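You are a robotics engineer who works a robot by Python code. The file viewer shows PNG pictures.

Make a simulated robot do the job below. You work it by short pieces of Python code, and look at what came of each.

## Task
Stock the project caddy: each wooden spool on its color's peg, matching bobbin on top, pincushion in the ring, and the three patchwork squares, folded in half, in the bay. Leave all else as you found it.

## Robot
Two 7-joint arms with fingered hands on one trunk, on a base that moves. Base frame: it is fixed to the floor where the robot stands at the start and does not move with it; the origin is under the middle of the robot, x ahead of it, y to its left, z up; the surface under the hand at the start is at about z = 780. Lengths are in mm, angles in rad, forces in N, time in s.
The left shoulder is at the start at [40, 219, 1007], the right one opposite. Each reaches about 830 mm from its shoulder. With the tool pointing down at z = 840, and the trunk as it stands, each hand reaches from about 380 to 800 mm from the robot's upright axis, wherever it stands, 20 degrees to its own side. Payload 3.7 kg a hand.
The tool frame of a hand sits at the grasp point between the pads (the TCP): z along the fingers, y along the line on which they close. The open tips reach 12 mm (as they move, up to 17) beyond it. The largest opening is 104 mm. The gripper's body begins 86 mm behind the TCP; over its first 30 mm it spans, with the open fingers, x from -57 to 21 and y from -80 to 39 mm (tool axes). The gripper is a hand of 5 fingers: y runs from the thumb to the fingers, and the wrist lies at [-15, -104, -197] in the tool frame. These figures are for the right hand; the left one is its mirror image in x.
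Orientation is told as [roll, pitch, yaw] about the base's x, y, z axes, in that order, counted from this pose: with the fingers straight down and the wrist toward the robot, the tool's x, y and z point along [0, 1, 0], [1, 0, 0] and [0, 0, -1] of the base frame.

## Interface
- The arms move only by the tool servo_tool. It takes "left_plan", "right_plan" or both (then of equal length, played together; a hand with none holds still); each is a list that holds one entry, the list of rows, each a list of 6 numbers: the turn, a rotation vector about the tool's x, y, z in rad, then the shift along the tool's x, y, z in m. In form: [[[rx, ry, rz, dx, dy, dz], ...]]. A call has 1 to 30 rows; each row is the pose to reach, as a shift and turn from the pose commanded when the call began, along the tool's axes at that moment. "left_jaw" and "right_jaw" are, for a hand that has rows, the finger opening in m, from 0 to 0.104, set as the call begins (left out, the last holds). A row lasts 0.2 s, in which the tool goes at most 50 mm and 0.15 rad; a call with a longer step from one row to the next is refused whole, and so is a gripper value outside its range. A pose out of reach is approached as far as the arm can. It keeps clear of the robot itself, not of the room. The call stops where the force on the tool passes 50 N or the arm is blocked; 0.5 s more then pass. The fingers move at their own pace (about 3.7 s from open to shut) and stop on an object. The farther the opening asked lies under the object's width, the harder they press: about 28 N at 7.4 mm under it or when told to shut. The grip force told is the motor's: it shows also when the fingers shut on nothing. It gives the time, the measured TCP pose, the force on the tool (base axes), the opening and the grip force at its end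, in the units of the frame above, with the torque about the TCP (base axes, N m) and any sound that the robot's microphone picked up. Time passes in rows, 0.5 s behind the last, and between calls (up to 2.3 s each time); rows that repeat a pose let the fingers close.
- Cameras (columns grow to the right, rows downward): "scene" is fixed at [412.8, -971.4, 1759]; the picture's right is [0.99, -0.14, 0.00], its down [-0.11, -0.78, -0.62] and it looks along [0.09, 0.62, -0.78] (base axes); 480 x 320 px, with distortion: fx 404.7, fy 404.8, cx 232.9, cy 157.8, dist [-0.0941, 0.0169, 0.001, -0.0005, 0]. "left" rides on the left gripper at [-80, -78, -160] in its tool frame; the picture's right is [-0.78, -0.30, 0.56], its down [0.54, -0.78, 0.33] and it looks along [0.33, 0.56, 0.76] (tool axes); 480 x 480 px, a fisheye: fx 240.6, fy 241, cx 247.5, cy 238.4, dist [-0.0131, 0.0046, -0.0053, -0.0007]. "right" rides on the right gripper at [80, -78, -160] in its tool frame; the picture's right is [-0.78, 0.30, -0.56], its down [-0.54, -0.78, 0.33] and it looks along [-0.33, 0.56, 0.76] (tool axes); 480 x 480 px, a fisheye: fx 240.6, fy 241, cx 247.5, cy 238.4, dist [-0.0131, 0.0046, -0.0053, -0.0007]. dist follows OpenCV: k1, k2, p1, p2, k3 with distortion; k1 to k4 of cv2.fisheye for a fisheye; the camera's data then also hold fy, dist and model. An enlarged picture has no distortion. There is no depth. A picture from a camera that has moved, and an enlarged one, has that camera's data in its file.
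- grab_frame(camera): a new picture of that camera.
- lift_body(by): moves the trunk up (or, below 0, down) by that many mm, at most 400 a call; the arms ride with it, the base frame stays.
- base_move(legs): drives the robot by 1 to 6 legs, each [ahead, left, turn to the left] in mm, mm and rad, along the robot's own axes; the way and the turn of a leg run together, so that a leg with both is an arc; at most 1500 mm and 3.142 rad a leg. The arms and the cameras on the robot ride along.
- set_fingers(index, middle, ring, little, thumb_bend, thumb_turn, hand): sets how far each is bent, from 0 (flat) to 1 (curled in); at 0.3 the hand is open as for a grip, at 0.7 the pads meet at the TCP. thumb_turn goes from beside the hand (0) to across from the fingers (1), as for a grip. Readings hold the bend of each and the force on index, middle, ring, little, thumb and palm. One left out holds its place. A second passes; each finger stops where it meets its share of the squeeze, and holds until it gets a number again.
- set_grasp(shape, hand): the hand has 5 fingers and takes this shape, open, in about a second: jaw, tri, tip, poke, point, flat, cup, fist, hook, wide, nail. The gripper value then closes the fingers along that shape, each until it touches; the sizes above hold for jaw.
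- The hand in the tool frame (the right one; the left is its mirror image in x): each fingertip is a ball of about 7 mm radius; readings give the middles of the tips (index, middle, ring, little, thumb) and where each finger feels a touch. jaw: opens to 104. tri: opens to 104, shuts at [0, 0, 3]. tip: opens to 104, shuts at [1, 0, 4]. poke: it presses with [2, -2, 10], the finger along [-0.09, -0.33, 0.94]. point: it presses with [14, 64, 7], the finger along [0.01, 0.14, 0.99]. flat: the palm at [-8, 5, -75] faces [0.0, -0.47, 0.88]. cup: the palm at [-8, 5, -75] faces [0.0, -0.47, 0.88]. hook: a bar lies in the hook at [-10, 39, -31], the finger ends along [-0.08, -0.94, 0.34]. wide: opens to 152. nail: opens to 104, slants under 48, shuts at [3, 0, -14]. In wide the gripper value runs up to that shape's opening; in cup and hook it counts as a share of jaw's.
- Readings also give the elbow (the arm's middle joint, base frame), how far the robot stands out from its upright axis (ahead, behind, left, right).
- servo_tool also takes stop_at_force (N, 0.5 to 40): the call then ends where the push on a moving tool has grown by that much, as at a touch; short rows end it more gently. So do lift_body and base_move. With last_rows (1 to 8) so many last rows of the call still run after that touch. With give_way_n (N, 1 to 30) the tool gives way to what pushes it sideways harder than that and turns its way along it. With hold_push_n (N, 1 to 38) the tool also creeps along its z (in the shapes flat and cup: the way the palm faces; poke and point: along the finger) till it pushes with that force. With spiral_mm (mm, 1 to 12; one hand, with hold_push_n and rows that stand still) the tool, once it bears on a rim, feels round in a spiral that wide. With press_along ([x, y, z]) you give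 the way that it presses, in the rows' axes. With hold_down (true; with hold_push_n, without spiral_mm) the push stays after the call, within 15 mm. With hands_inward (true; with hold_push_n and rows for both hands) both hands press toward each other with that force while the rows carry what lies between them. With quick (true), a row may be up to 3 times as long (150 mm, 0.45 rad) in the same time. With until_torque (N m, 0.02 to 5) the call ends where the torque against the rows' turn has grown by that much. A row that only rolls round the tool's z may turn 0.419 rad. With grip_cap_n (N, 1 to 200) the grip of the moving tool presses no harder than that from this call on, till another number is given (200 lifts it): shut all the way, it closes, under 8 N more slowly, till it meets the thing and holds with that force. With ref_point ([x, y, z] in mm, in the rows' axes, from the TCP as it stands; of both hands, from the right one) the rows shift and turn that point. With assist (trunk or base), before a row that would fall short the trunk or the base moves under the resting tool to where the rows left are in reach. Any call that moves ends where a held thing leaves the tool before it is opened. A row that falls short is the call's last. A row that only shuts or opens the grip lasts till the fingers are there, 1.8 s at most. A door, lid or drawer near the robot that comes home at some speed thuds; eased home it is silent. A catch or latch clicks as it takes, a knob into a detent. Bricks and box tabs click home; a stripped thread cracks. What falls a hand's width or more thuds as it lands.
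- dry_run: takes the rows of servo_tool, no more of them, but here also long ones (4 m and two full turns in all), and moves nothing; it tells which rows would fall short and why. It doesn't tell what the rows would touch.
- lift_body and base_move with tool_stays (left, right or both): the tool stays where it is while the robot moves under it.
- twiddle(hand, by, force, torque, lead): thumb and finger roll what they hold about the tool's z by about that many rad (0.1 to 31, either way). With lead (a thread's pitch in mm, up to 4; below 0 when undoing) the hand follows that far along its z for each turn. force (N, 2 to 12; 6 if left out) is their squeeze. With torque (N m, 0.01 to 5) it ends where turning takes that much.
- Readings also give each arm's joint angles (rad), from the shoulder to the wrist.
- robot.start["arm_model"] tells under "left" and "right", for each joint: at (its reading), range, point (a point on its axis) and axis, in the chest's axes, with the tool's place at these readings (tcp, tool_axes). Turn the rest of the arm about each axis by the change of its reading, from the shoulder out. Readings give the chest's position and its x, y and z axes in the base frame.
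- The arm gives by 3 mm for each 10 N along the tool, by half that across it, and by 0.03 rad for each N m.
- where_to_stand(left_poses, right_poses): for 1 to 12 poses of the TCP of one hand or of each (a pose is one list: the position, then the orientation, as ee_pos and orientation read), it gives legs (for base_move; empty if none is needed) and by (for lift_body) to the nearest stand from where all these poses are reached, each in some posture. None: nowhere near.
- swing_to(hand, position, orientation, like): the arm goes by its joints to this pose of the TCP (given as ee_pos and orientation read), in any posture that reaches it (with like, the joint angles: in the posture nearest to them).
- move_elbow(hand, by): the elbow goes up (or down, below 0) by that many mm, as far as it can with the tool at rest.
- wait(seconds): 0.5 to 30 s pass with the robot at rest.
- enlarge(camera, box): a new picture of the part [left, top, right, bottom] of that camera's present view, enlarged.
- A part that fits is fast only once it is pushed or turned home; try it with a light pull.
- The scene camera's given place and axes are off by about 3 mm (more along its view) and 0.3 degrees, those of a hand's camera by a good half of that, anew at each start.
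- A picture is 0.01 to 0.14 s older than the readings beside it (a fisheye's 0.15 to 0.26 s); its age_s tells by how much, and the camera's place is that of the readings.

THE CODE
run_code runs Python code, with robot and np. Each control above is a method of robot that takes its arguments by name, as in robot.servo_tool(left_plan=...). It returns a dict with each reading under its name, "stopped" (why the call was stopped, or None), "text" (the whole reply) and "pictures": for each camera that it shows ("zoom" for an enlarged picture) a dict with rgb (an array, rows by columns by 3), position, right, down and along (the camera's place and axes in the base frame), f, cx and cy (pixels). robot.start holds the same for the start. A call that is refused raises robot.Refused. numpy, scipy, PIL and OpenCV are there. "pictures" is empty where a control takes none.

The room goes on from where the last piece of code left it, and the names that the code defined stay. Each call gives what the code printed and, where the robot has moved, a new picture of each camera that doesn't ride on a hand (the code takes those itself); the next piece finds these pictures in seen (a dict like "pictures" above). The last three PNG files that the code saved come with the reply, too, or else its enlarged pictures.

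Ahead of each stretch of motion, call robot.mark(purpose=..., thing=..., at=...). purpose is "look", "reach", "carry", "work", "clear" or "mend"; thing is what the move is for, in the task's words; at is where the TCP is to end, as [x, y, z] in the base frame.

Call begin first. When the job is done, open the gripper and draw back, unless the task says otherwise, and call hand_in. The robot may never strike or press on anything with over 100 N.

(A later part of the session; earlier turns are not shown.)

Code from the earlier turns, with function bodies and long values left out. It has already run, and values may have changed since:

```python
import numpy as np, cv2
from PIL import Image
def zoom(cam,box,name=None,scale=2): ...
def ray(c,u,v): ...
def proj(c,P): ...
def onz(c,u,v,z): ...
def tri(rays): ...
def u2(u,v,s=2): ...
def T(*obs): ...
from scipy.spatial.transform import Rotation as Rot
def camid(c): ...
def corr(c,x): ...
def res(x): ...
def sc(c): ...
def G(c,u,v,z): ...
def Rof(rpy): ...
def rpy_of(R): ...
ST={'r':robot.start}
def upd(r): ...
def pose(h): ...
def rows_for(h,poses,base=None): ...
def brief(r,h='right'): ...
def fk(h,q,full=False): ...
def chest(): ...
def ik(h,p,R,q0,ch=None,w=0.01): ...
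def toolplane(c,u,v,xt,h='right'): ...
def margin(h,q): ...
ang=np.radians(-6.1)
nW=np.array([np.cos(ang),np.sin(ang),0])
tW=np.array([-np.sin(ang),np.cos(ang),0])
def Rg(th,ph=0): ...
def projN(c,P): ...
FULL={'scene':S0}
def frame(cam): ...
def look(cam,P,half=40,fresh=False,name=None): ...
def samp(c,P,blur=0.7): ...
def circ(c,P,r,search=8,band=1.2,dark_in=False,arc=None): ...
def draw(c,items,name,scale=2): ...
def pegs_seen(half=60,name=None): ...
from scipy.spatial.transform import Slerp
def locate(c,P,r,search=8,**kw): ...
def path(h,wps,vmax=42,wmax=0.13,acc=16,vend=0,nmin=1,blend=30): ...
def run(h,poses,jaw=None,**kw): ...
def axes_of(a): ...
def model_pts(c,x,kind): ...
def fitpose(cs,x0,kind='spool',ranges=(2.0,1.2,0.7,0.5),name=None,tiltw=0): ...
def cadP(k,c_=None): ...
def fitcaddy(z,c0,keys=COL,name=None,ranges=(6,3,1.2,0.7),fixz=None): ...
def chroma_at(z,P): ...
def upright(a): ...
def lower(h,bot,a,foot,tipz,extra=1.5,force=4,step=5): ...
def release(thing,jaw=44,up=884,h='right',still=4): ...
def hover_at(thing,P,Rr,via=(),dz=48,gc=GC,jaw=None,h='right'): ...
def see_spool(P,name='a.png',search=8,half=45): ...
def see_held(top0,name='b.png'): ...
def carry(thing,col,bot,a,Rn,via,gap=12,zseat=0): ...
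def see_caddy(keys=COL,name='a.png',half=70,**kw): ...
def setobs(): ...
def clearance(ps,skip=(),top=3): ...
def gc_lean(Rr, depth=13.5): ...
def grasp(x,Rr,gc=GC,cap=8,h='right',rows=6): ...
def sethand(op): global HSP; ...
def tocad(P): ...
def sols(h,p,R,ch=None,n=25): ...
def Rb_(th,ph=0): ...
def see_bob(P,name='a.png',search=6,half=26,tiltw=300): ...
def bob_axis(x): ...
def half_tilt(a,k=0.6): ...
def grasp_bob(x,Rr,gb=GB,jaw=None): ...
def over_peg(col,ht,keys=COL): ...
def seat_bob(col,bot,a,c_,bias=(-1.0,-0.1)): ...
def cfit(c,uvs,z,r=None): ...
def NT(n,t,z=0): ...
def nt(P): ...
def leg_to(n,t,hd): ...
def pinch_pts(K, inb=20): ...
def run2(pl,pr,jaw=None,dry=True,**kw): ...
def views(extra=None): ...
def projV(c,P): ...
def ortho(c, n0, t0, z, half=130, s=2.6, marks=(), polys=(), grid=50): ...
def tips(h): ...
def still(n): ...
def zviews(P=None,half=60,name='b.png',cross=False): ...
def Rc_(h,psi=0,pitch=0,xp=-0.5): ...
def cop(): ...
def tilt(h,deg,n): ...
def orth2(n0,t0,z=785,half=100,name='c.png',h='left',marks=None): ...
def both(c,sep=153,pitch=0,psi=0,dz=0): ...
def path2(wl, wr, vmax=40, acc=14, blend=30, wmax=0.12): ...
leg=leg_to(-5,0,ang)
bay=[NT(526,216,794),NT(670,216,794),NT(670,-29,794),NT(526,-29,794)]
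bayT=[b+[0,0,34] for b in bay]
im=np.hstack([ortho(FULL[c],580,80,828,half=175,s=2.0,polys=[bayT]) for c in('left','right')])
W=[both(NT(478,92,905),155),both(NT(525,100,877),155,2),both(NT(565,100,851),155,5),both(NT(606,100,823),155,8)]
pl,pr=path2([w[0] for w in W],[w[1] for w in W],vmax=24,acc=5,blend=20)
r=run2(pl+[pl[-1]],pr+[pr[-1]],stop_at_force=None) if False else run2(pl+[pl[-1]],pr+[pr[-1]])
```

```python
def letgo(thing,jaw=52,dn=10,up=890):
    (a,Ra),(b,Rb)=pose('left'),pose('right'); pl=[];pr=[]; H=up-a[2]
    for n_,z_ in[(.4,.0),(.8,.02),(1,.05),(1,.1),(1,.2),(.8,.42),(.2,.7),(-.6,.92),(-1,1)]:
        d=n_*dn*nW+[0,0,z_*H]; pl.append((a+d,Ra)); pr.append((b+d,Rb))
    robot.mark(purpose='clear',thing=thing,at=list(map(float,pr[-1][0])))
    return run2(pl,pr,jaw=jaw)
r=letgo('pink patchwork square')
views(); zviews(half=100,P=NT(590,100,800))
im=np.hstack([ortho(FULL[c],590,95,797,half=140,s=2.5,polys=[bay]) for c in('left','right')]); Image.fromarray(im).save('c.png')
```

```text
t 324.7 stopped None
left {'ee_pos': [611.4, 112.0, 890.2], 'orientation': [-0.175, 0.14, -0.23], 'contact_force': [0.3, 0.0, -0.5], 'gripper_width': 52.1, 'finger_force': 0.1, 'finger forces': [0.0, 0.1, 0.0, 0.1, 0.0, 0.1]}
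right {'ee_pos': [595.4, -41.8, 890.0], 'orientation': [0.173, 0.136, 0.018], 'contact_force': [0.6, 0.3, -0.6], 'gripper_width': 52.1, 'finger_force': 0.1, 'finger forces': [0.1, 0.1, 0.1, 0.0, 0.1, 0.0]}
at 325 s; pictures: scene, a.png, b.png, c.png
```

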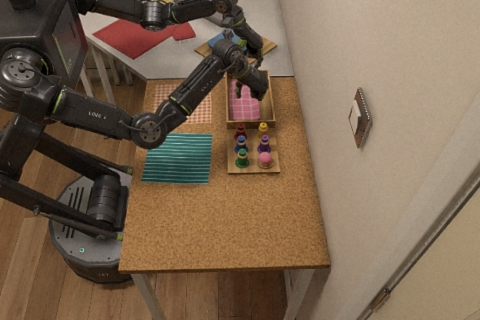

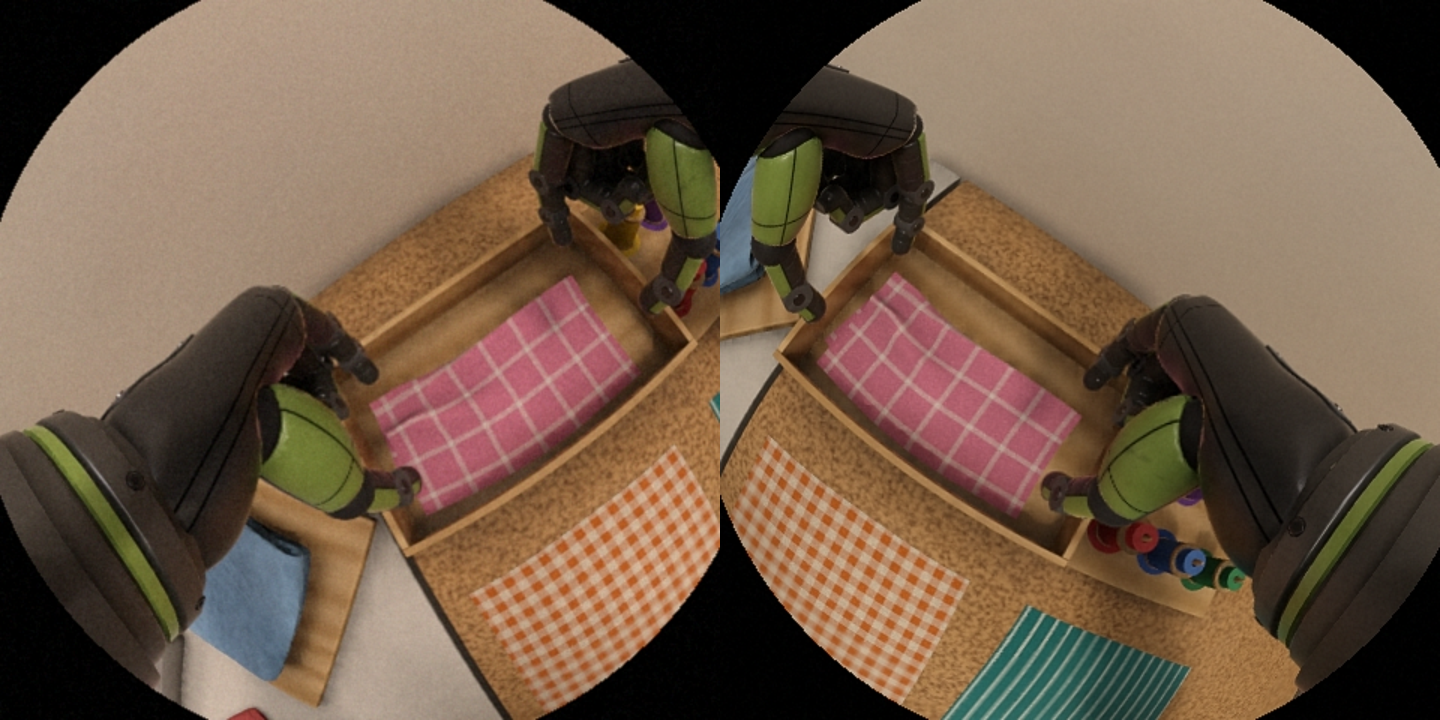

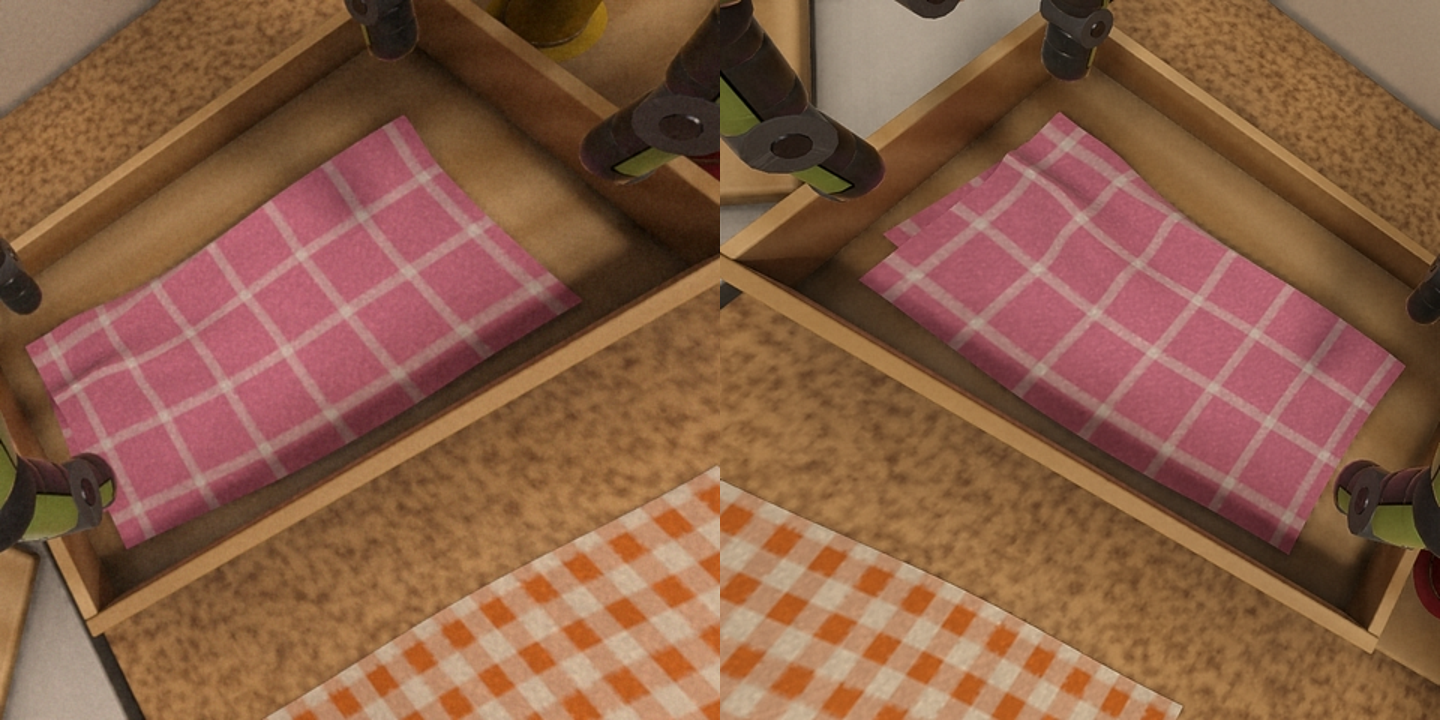

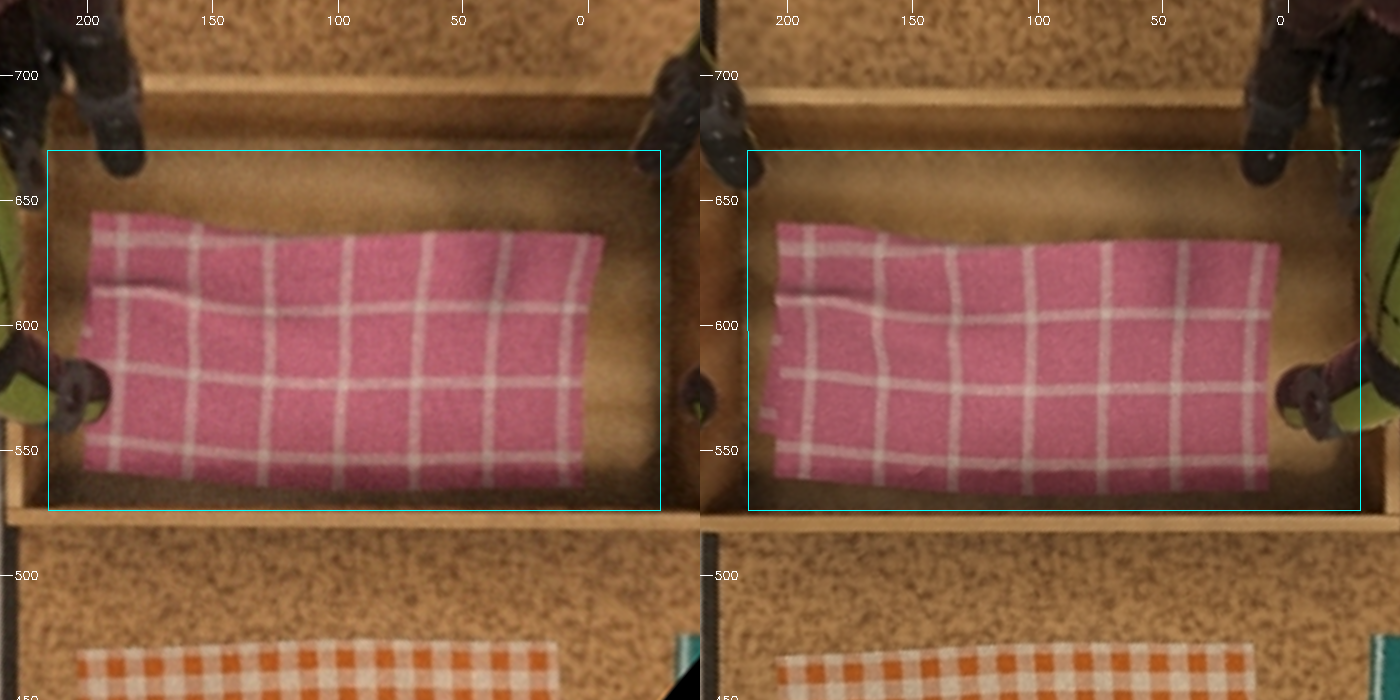

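```python
ALPHA,LEAN=3,8
TEAL=np.array([(268.2,-58.6,784),(464.8,-93.1,784),(431.5,-288.6,784),(235,-254,784)],float)
pp,psi=pinch_pts(TEAL,17); print({h:nt(pp[h]) for h in pp},psi)
hov={h:(np.r_[pp[h][:2],808]+(3*nW if h=='right' else 0),Rc_(h,psi,-0.4,0.2)) for h in pp}
W=[both(NT(500,35,897),160,4),both(NT(395,-110,850),166,0,psi)]
pl,pr=path2([w[0] for w in W]+[hov['left']],[w[1] for w in W]+[hov['right']],vmax=42,acc=12,blend=35)
robot.mark(purpose='reach',thing='teal patchwork square',at=list(map(float,np.r_[pr[-1][0][:2],795])))
print(len(pl))
r=run2(pl+[pl[-1]],pr+[pr[-1]],jaw=31)
for h in('left','right'): print(h,r[h+'_fingertips'],[(nt(p).round(1),p[2].round(1)) for p in tips(h)[[0,2]]])
frame('left');frame('right')
mk=list(tips('left')[[0,2]])+list(tips('right')[[0,2]])
im=np.hstack([ortho(FULL[c],366,-135,784.5,half=125,s=2.8,marks=mk,polys=[TEAL]) for c in('left','right')]); Image.fromarray(im).save('c.png')
z=look('scene',NT(366,-110,790),half=55,name='b.png'); views()
```

```text
{'left': array([371.43, -53.44]), 'right': array([ 361.25, -217.38])} -3.554740662065654
12
t 328.2 stopped None
left {'ee_pos': [364.1, -92.6, 807.0], 'orientation': [-0.136, 0.0, -0.222], 'contact_force': [0.1, -0.1, 0.0], 'gripper_width': 31.9, 'finger_force': 0.1, 'finger forces': [0.0, 0.0, 0.0, 0.0, 0.0, 0.0]}
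right {'ee_pos': [338.3, -253.2, 808.0], 'orientation': [0.146, -0.005, -0.12], 'contact_force': [0.1, 0.3, -0.5], 'gripper_width': 31.1, 'finger_force': 0.0, 'finger forces': [0.0, 0.0, 0.0, 0.0, 0.1, 0.0]}
left [[0.2, 22.9, 4.2], [8.5, -3.1, -47.2], [24.9, -6.8, -55.2], [37.4, -9.3, -62.5], [-0.2, -23.1, 2.8]] [(array([394.6, -56.4]), np.float64(802.8)), (array([348.9, -51.3]), np.float64(804.3))]
right [[-0.1, 23.0, 4.0], [-8.0, -4.5, -47.8], [-24.1, -6.7, -54.6], [-37.5, -8.4, -60.3], [-0.5, -23.8, 3.5]] [(array([ 386.3, -215.6]), np.float64(804.1)), (array([ 339.5, -215.5]), np.float64(804.3))]
at 328 s; pictures: scene, c.png, b.png, a.png
```

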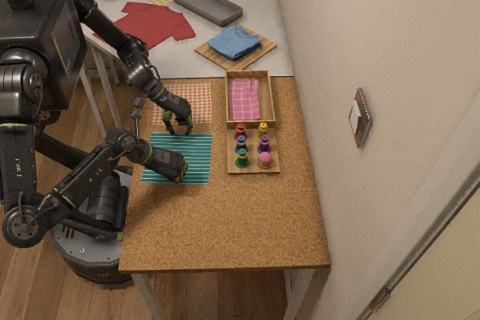

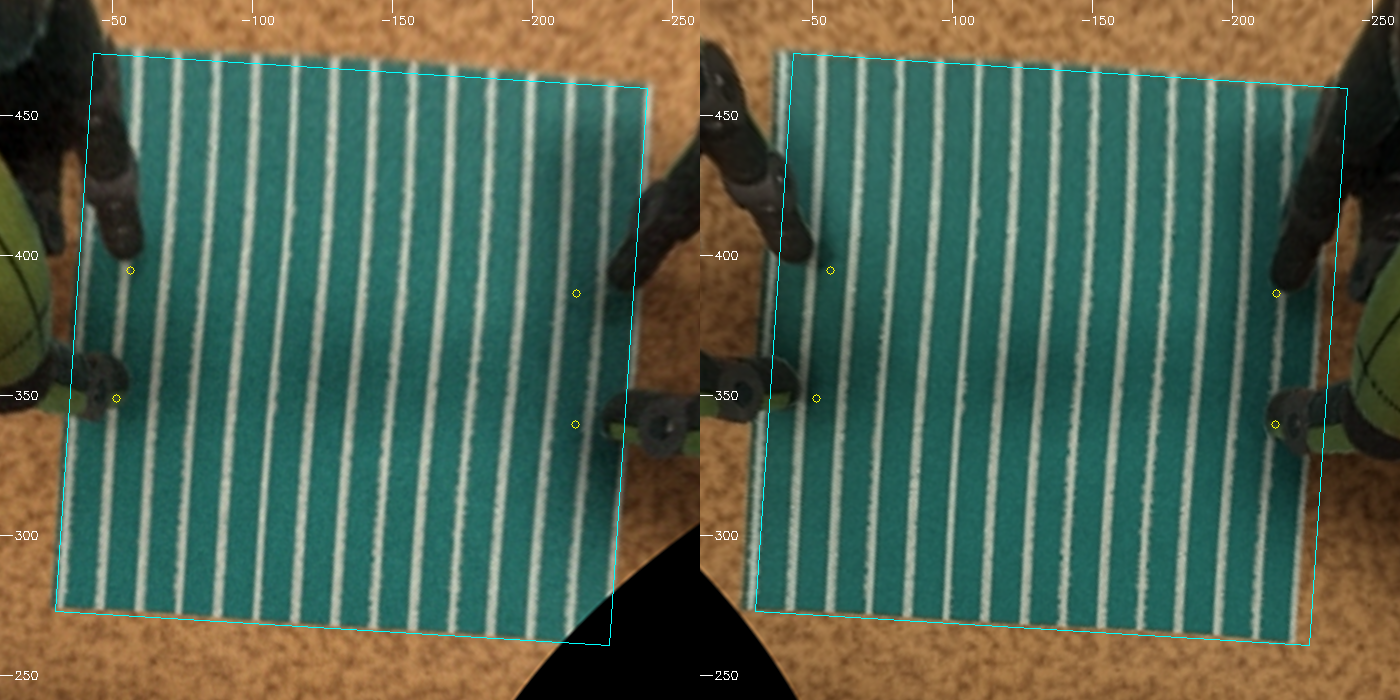

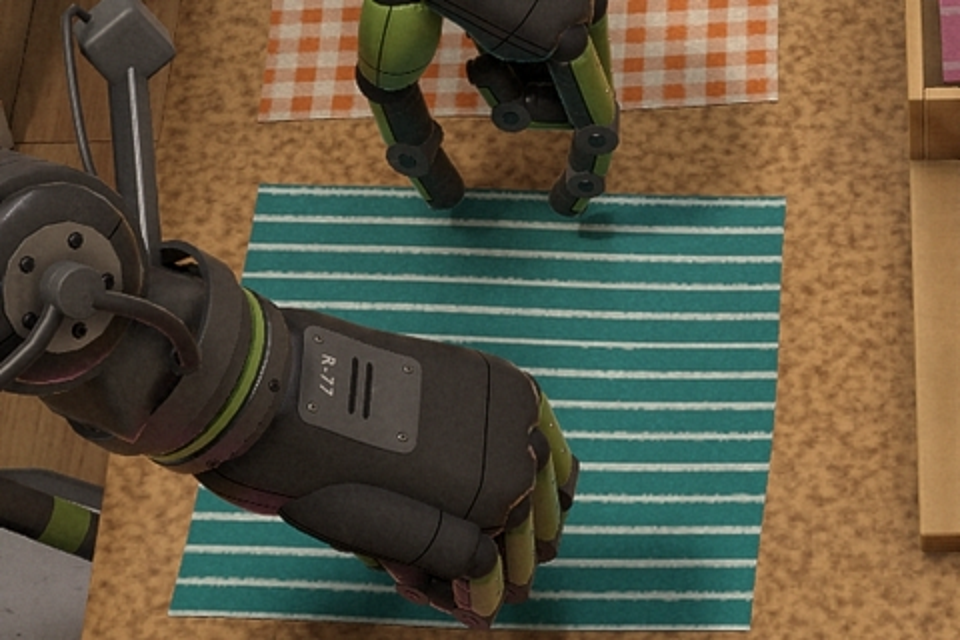

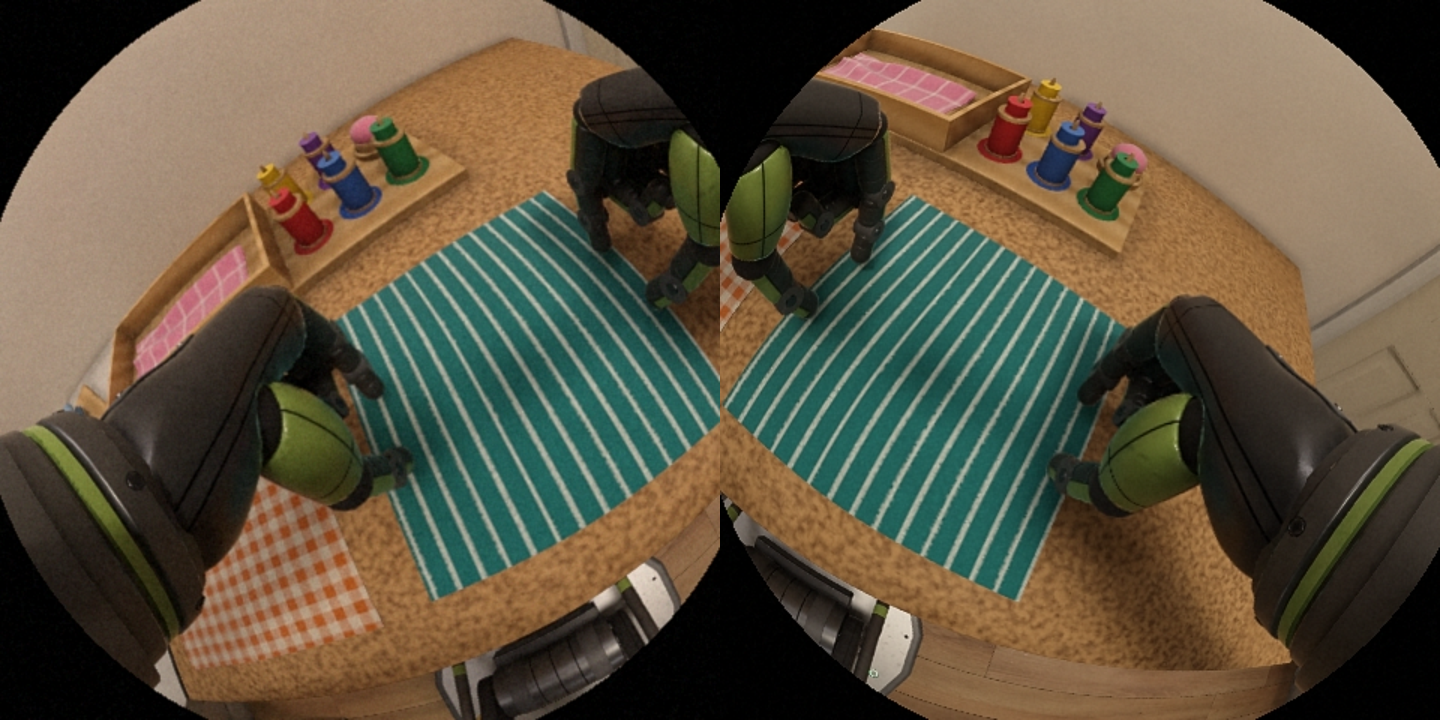

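```python
def tipview(name='a.png'):
    tiles=[]; info={}
    for cam in('left','right'):
        row=[]
        for h in('left','right'):
            T=tips(h)[[0,2]]; z=look(cam,T.mean(0),half=42); im=cv2.resize(np.ascontiguousarray(z['rgb']),(600,600),interpolation=cv2.INTER_CUBIC); k=600/z['rgb'].shape[1]
            im=np.clip(255*(im/255.)**0.6,0,255).astype(np.uint8)
            for P in T:
                u,v=proj(z,P); d=np.linalg.norm(P-np.array(z['position'])); cv2.circle(im,(int(round((u+.5)*k*16)),int(round((v+.5)*k*16))),int(7/d*z['f']*k*16),(255,255,0),1,cv2.LINE_AA,4)
            info[cam,h]=(z,k); row.append(im)
        tiles.append(np.hstack(row))
    Image.fromarray(np.vstack(tiles)).save(name); return info
TV=tipview()
def edges_on(cam,K,z=784.5,test=None):
    # offsets (mm, outward +) of the near and far edges from polygon K, at places along them
    c=FULL[cam]; out={}
    for nm,A,B,sg in(('near',K[0],K[3],-1),('far',K[1],K[2],1)):
        e=(B-A)/np.linalg.norm(B-A); nrm=np.array([-e[1],e[0],0])*sg; res=[]
        for f in(0.15,0.3,0.5,0.7,0.85):
            g=np.arange(-12,12,0.25); w=np.linspace(-14,14,29); P=(A+(B-A)*f)[None,None]+g[:,None,None]*nrm+w[None,:,None]*e; P[...,2]=z
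            uv=projV(c,P).astype(np.float32); px=cv2.remap(np.ascontiguousarray(c['rgb']).astype(np.float32),uv[...,0],uv[...,1],cv2.INTER_LINEAR).mean(1)
            a,b=px[:16].mean(0),px[-16:].mean(0); s=(px-a)@(b-a)/((b-a)@(b-a)); res.append(round(float(g[-1]-np.clip(s,-.2,1.2).sum()*0.25),1))
        out[nm]=res
    return out
for cam in('left','right'): print(cam,edges_on(cam,TEAL))
```

```text
left {'near': [-1.6, -1.7, -1.0, -1.2, 0.2], 'far': [2.4, 3.0, 3.9, 2.7, 1.5]}
right {'near': [-1.3, -1.3, -1.4, -2.0, -1.5], 'far': [0.4, 1.3, 2.0, 0.6, -0.6]}
at 328 s; pictures: a.png
```

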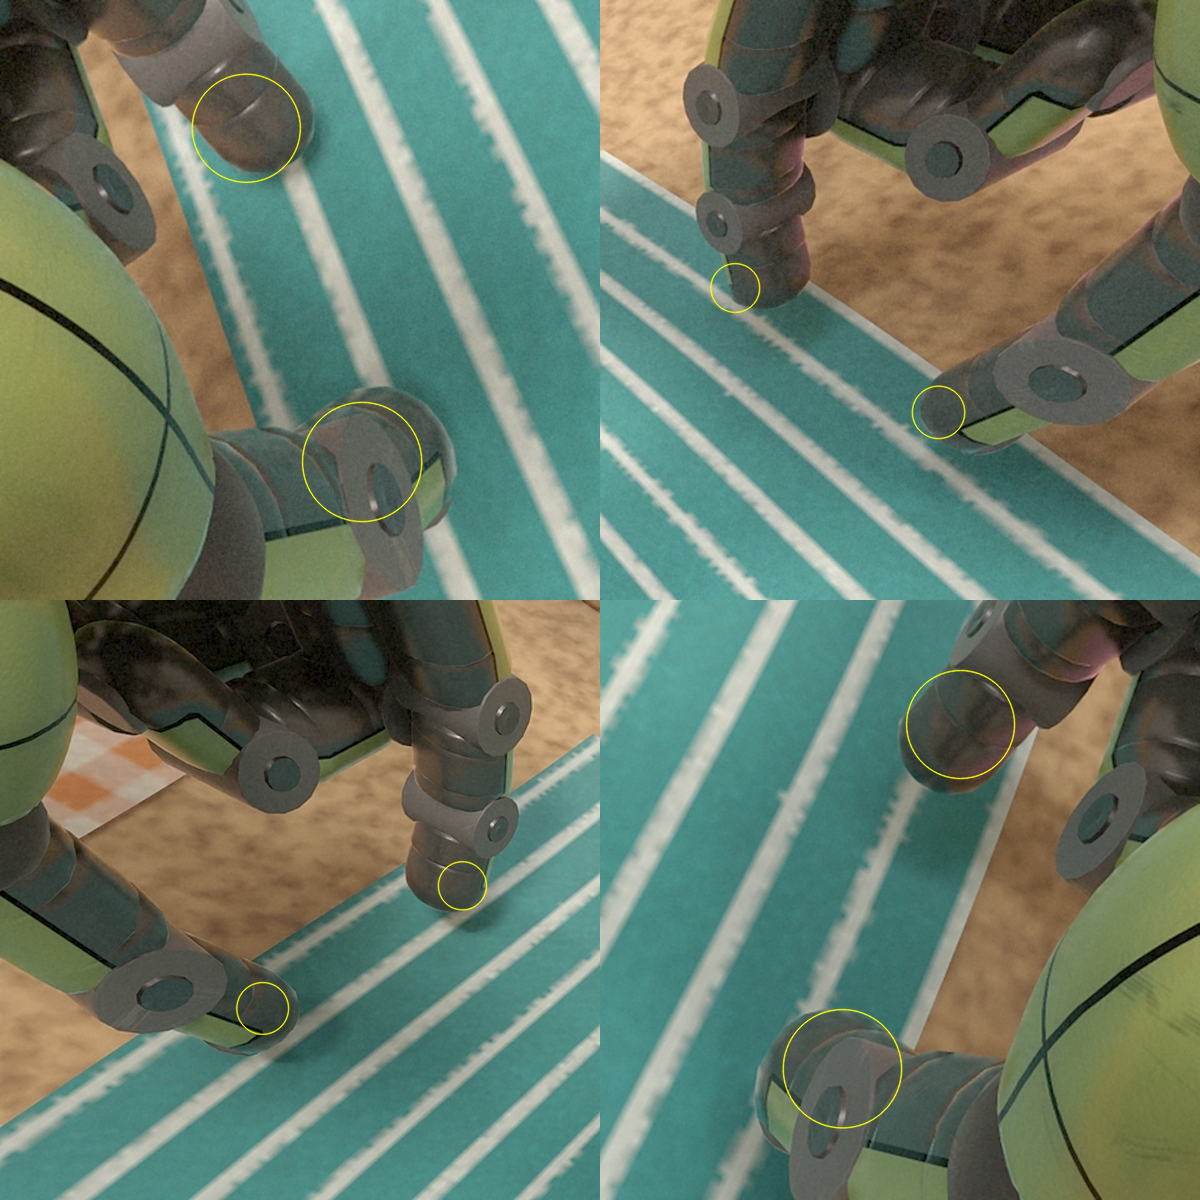

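```python
T0={h:(np.array(ST['r'][h+'_ft_torque']),np.array(ST['r'][h+'_contact_force'])) for h in('left','right')}
def share():
    for h in('left','right'):
        r=ST['r']; F=np.array(r.get(h+'_mean force',r[h+'_contact_force']),float)*0+np.array(r[h+'_contact_force'])-T0[h][1]; M=np.array(r[h+'_ft_torque'])-T0[h][0]; p,R=pose(h)
        x=(-11*F@nW-1000*M@tW)/max(F[2],0.5)
        print(h,'F',np.round([F@nW,F@tW,F[2]],1),'centre of load along n',round(x,1),'w',r[h+'_gripper_width'],'grip',r[h+'_finger_force'],[(nt(q).round(1).tolist(),round(q[2],1)) for q in tips(h)[[0,2]]])
(a,Ra),(b,Rb)=pose('left'),pose('right')
a1=a+1.7*nW+2*tW; b1=b+1.4*nW; a1[2]=b1[2]=795.5
robot.mark(purpose='reach',thing='teal patchwork square',at=list(map(float,b1)))
pl=[(a1+[0,0,5],Ra)]+[(a1,Ra)]*6; pr=[(b1+[0,0,5],Rb)]+[(b1,Rb)]*6
r=run2(pl,pr,hold_push_n=6)
share()
zviews(half=50,cross=True)
```

```text
t 330.1 stopped None
left {'ee_pos': [365.9, -91.4, 794.2], 'orientation': [-0.138, -0.003, -0.222], 'contact_force': [1.0, 0.9, 5.4], 'gripper_width': 32.2, 'finger_force': 0.1, 'finger forces': [0.0, 0.1, 0.0, 0.0, 0.0, 0.1]}
right {'ee_pos': [339.1, -252.9, 793.8], 'orientation': [0.147, -0.005, -0.119], 'contact_force': [0.3, 0.2, 4.2], 'gripper_width': 27.4, 'finger_force': 0.1, 'finger forces': [0.1, 0.1, 0.0, 0.0, 0.1, 0.0]}
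left F [0.8 1.1 5.4] centre of load along n -13.6 w 32.2 grip 0.1 [([395.7, -54.9], np.float64(790.5)), ([350.5, -49.9], np.float64(791.4))]
right F [ 0.2 -0.1  4.7] centre of load along n -14.6 w 27.4 grip 0.1 [([380.3, -214.0], np.float64(791.0)), ([346.9, -214.8], np.float64(791.6))]
at 330 s; pictures: scene, b.png
```

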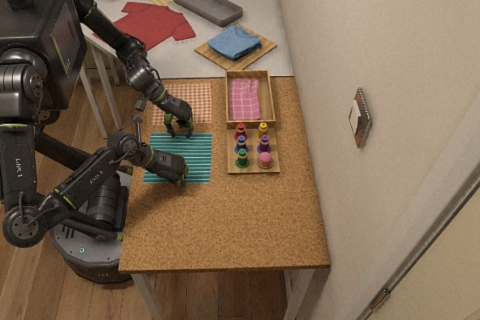

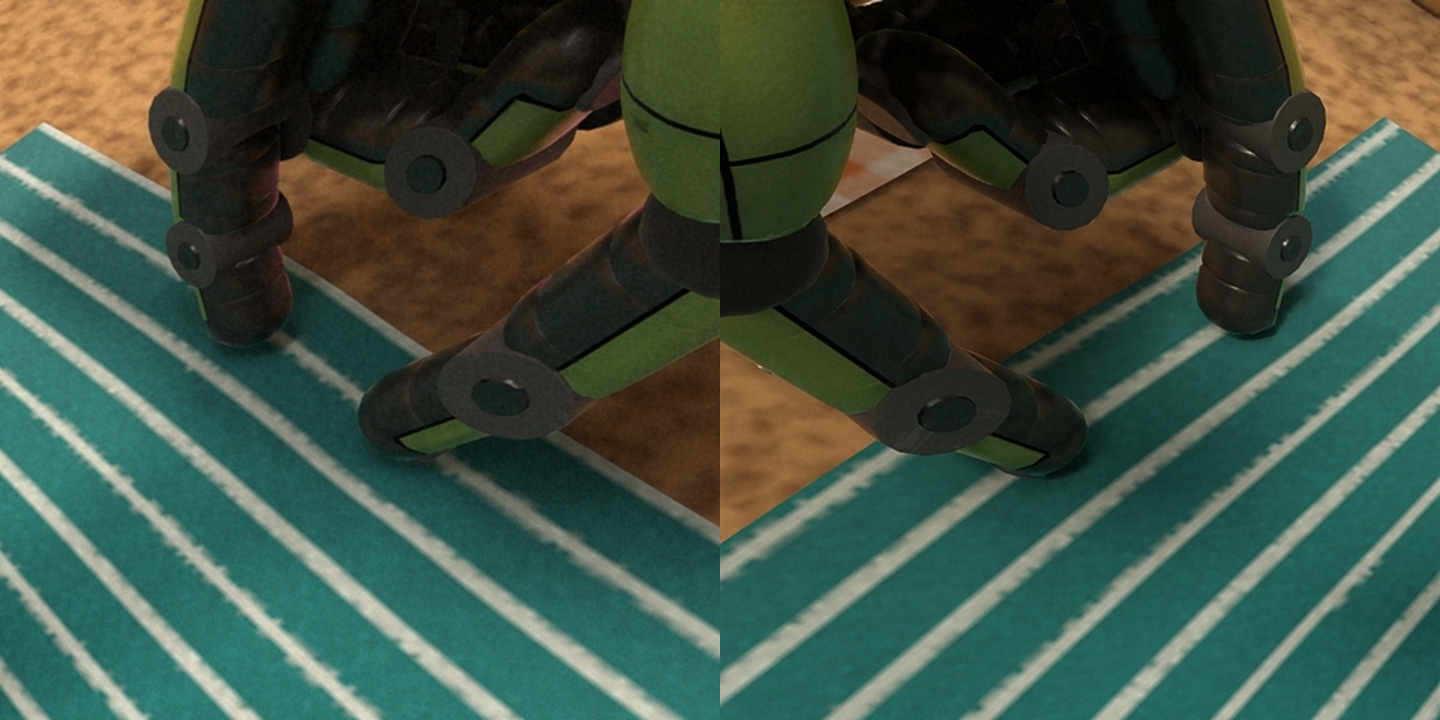

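```python
frame('left');frame('right')
for cam in('left','right'): print(cam,edges_on(cam,TEAL))
mk=list(tips('left')[[0,2]])+list(tips('right')[[0,2]])
im=np.hstack([ortho(FULL[c],366,-135,784.5,half=125,s=2.8,marks=mk,polys=[TEAL]) for c in('left','right')]); Image.fromarray(im).save('c.png')
TV=tipview()
```

```text
left {'near': [-2.4, -3.2, -3.8, -5.3, -0.7], 'far': [2.9, 4.0, 5.4, 5.2, 5.1]}
right {'near': [-3.4, -4.6, -5.9, -7.2, -7.9], 'far': [3.3, 4.4, 5.7, 5.3, 4.9]}
at 330 s; pictures: c.png, a.png
```

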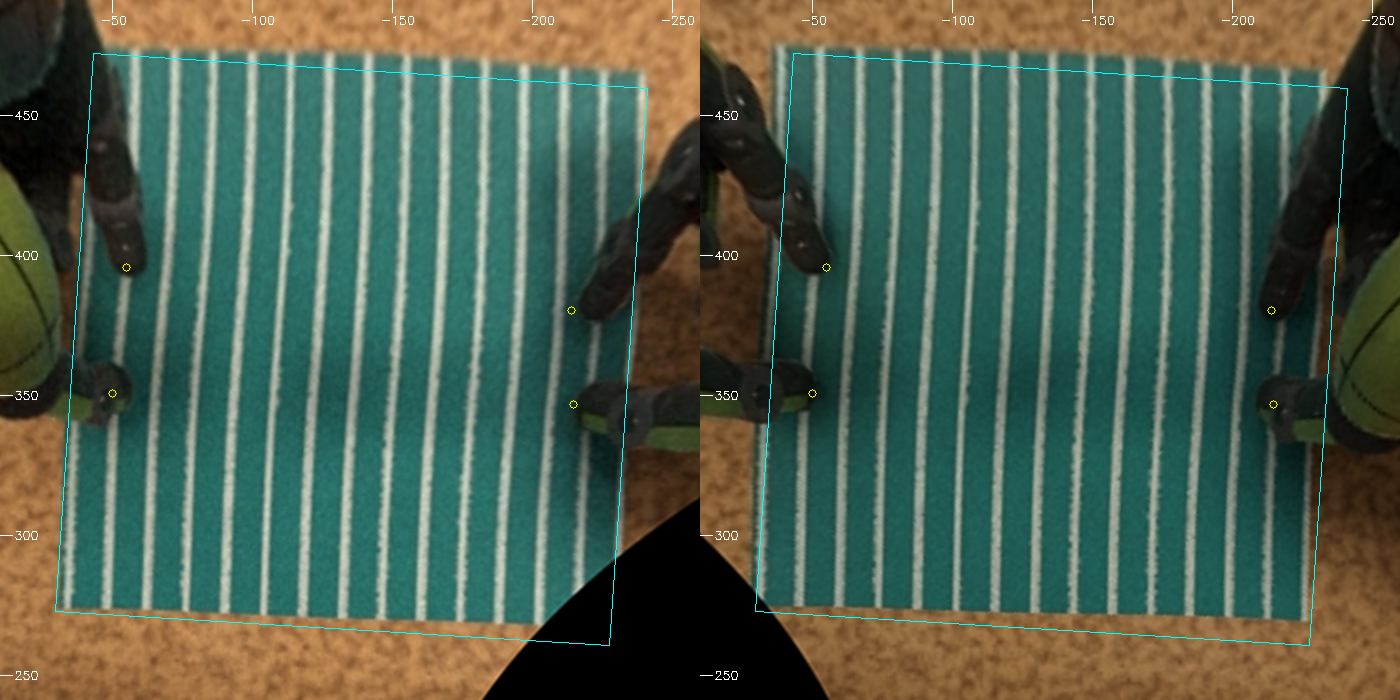

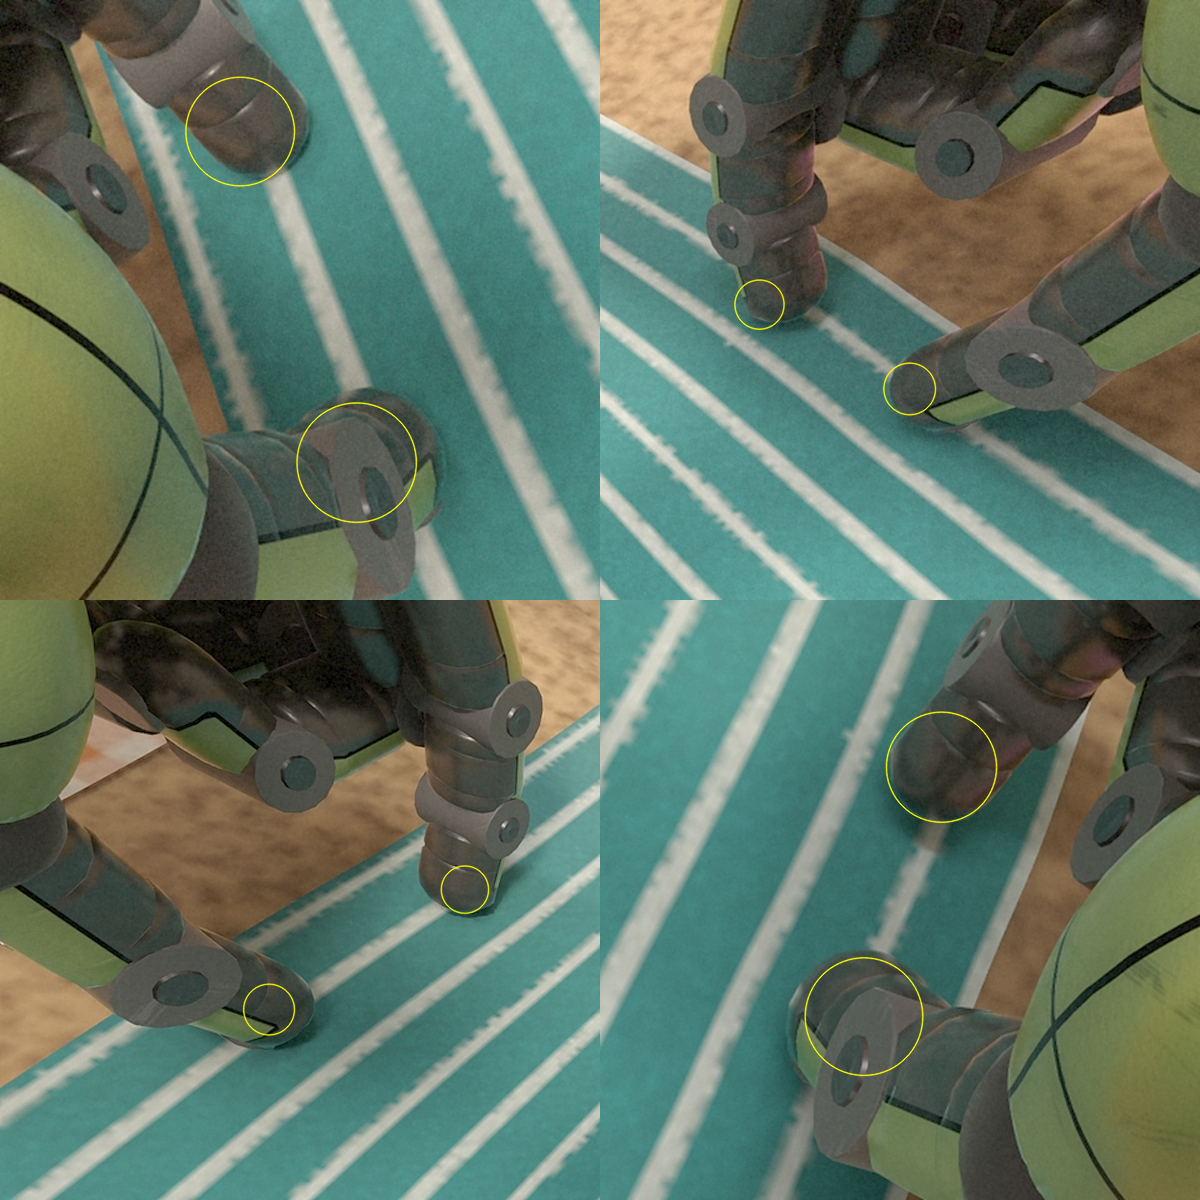

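```python
(a,Ra),(b,Rb)=pose('left'),pose('right')
Dp=lambda d: Rot.from_rotvec(tW*np.radians(d)).as_matrix()
robot.mark(purpose='mend',thing='teal patchwork square',at=list(map(float,b)))
r=run('right',[(b+[0,0,0.8],Dp(-1.0)@Rb)]*3,jaw=34)
share()
frame('left');frame('right')
for cam in('left','right'): print(cam,edges_on(cam,TEAL))
TV=tipview()
```

```text
t 332.1 stopped None
right {'ee_pos': [340.2, -253.6, 795.3], 'orientation': [0.142, -0.021, -0.121], 'contact_force': [0.7, 0.4, 4.4], 'gripper_width': 33.0, 'finger_force': 0.0, 'finger forces': [0.0, 0.1, 0.0, 0.0, 1.3, 0.1]}
   > right_touch: [-, -, -, -, [-5.0, -26.0, 11.5]]
left F [1.2 1.6 6. ] centre of load along n -23.2 w 31.4 grip 0.0 [([396.0, -54.6], np.float64(790.7)), ([350.9, -49.6], np.float64(791.6))]
right F [0.6 0.2 4.9] centre of load along n -33.3 w 33.0 grip 0.0 [([388.9, -215.5], np.float64(791.2)), ([341.6, -215.5], np.float64(791.4))]
left {'near': [-2.4, -3.5, -4.4, -6.3, -0.7], 'far': [3.0, 4.1, 5.4, 5.3, 5.3]}
right {'near': [-2.5, -3.6, -5.2, -7.4, -8.4], 'far': [1.4, 2.7, 4.2, 3.9, 3.6]}
at 332 s; pictures: scene, a.png
```

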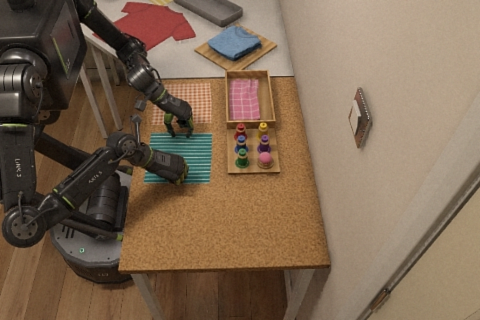

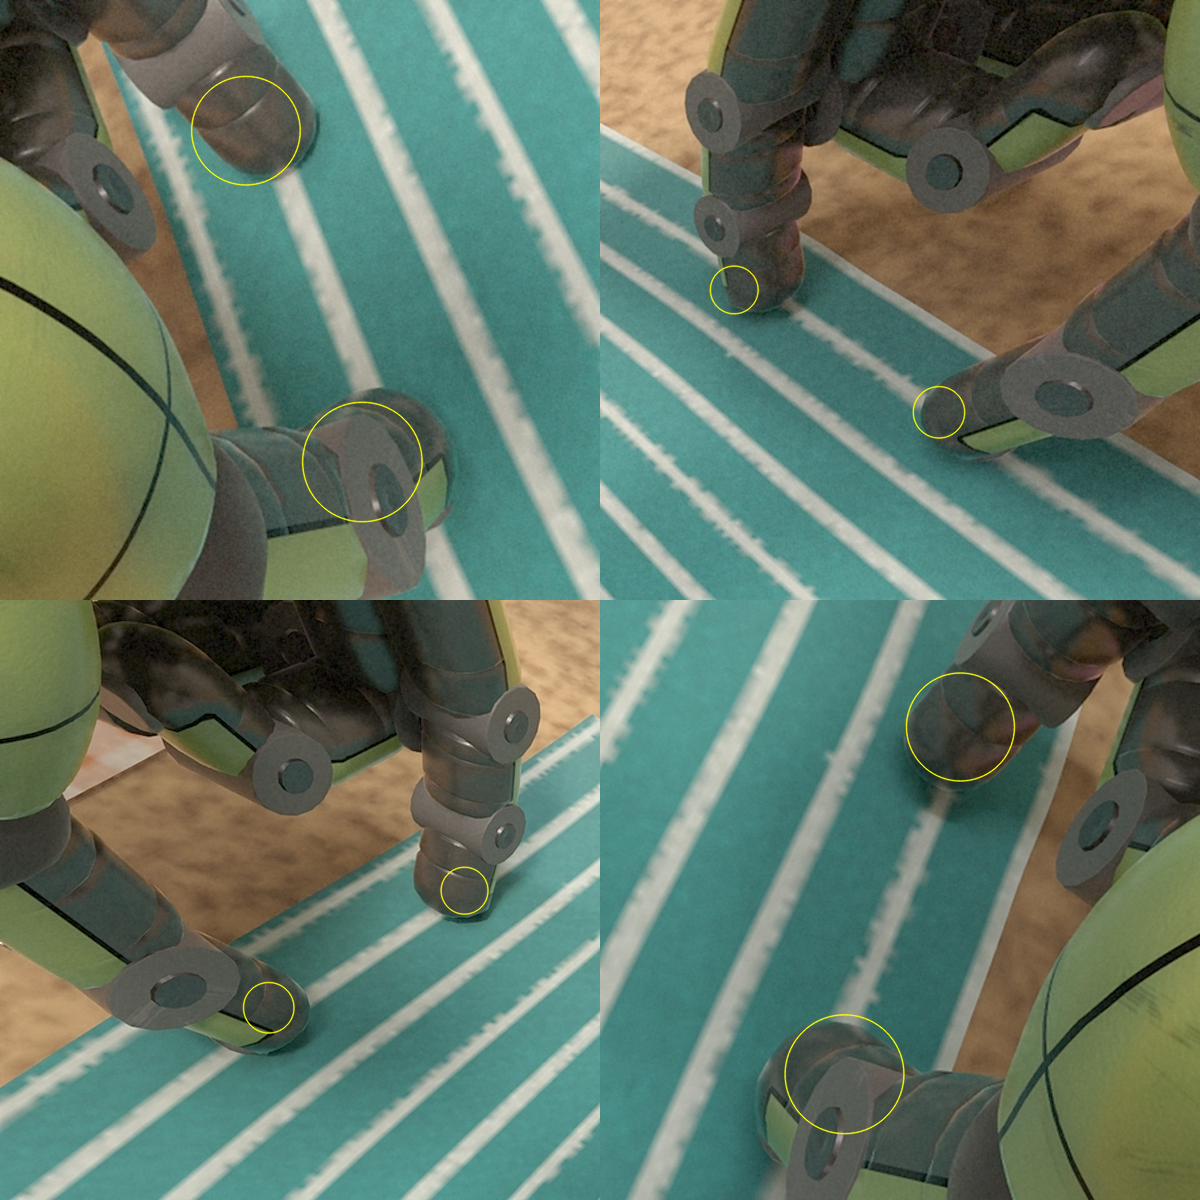

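```python
(a,Ra),(b,Rb)=pose('left'),pose('right')
Ra1=Dp(np.degrees(0.012-ST['r']['left_orientation'][1]))@Ra; Rb1=Dp(np.degrees(0.012-ST['r']['right_orientation'][1]))@Rb
b1=b+4.3*nW
robot.mark(purpose='reach',thing='teal patchwork square',at=list(map(float,b1)))
r=run2([(a,Ra),(a+[0,0,0.3],Ra1),(a+[0,0,0.3],Ra1),(a,Ra1)],[(b+[0,0,4],Rb),(b1+[0,0,4.5],Rb1),(b1+[0,0,2.5],Rb1),(b1+[0,0,1.0],Rb1)])
share()
r=run2(*still(4),hold_push_n=10)
share()
frame('left');frame('right')
for cam in('left','right'): print(cam,edges_on(cam,TEAL))
TV=tipview()
```

```text
t 333.4 stopped None
left {'ee_pos': [366.1, -91.5, 793.5], 'orientation': [-0.138, 0.005, -0.222], 'contact_force': [-0.6, 0.1, 1.3], 'gripper_width': 30.2, 'finger_force': 8.2, 'finger forces': [0.0, 0.0, 0.1, 0.0, 0.0, 0.0]}
right {'ee_pos': [344.8, -254.1, 795.2], 'orientation': [0.142, 0.009, -0.12], 'contact_force': [0.2, 0.1, 3.1], 'gripper_width': 33.9, 'finger_force': 0.0, 'finger forces': [0.0, 0.0, 0.0, 0.0, 0.0, 0.0]}
left F [-0.7  0.1  1.3] centre of load along n 0.1 w 30.2 grip 8.2 [([391.1, -54.7], np.float64(791.0)), ([353.6, -51.0], np.float64(792.2))]
right F [ 0.1 -0.2  3.6] centre of load along n 26.3 w 33.9 grip 0.0 [([393.4, -215.5], np.float64(790.4)), ([344.5, -215.0], np.float64(792.5))]
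t 335.2 stopped None
left {'ee_pos': [366.7, -92.1, 794.2], 'orientation': [-0.141, -0.002, -0.222], 'contact_force': [1.1, 1.2, 10.4], 'gripper_width': 28.6, 'finger_force': 0.1, 'finger forces': [0.0, 0.0, 0.0, 0.0, 0.1, 0.0]}
right {'ee_pos': [344.6, -254.1, 794.8], 'orientation': [0.14, 0.002, -0.122], 'contact_force': [-0.2, -1.7, 10.4], 'gripper_width': 34.2, 'finger_force': 0.0, 'finger forces': [0.0, 0.0, 0.0, 0.0, 0.0, 0.0]}
left F [ 0.9  1.4 10.4] centre of load along n 4.1 w 28.6 grip 0.1 [([396.5, -56.1], np.float64(790.4)), ([350.1, -48.9], np.float64(790.4))]
right F [-0.1 -2.  10.9] centre of load along n 10.0 w 34.2 grip 0.0 [([393.3, -215.6], np.float64(790.1)), ([344.4, -214.9], np.float64(791.9))]
left {'near': [-8.2, -8.1, -7.0, -6.8, -0.9], 'far': [6.7, 6.9, 7.1, 6.4, 5.3]}
right {'near': [-9.2, -8.1, -7.6, -7.8, -7.6], 'far': [5.6, 5.8, 5.9, 4.9, 3.3]}
at 335 s; pictures: scene, a.png
```

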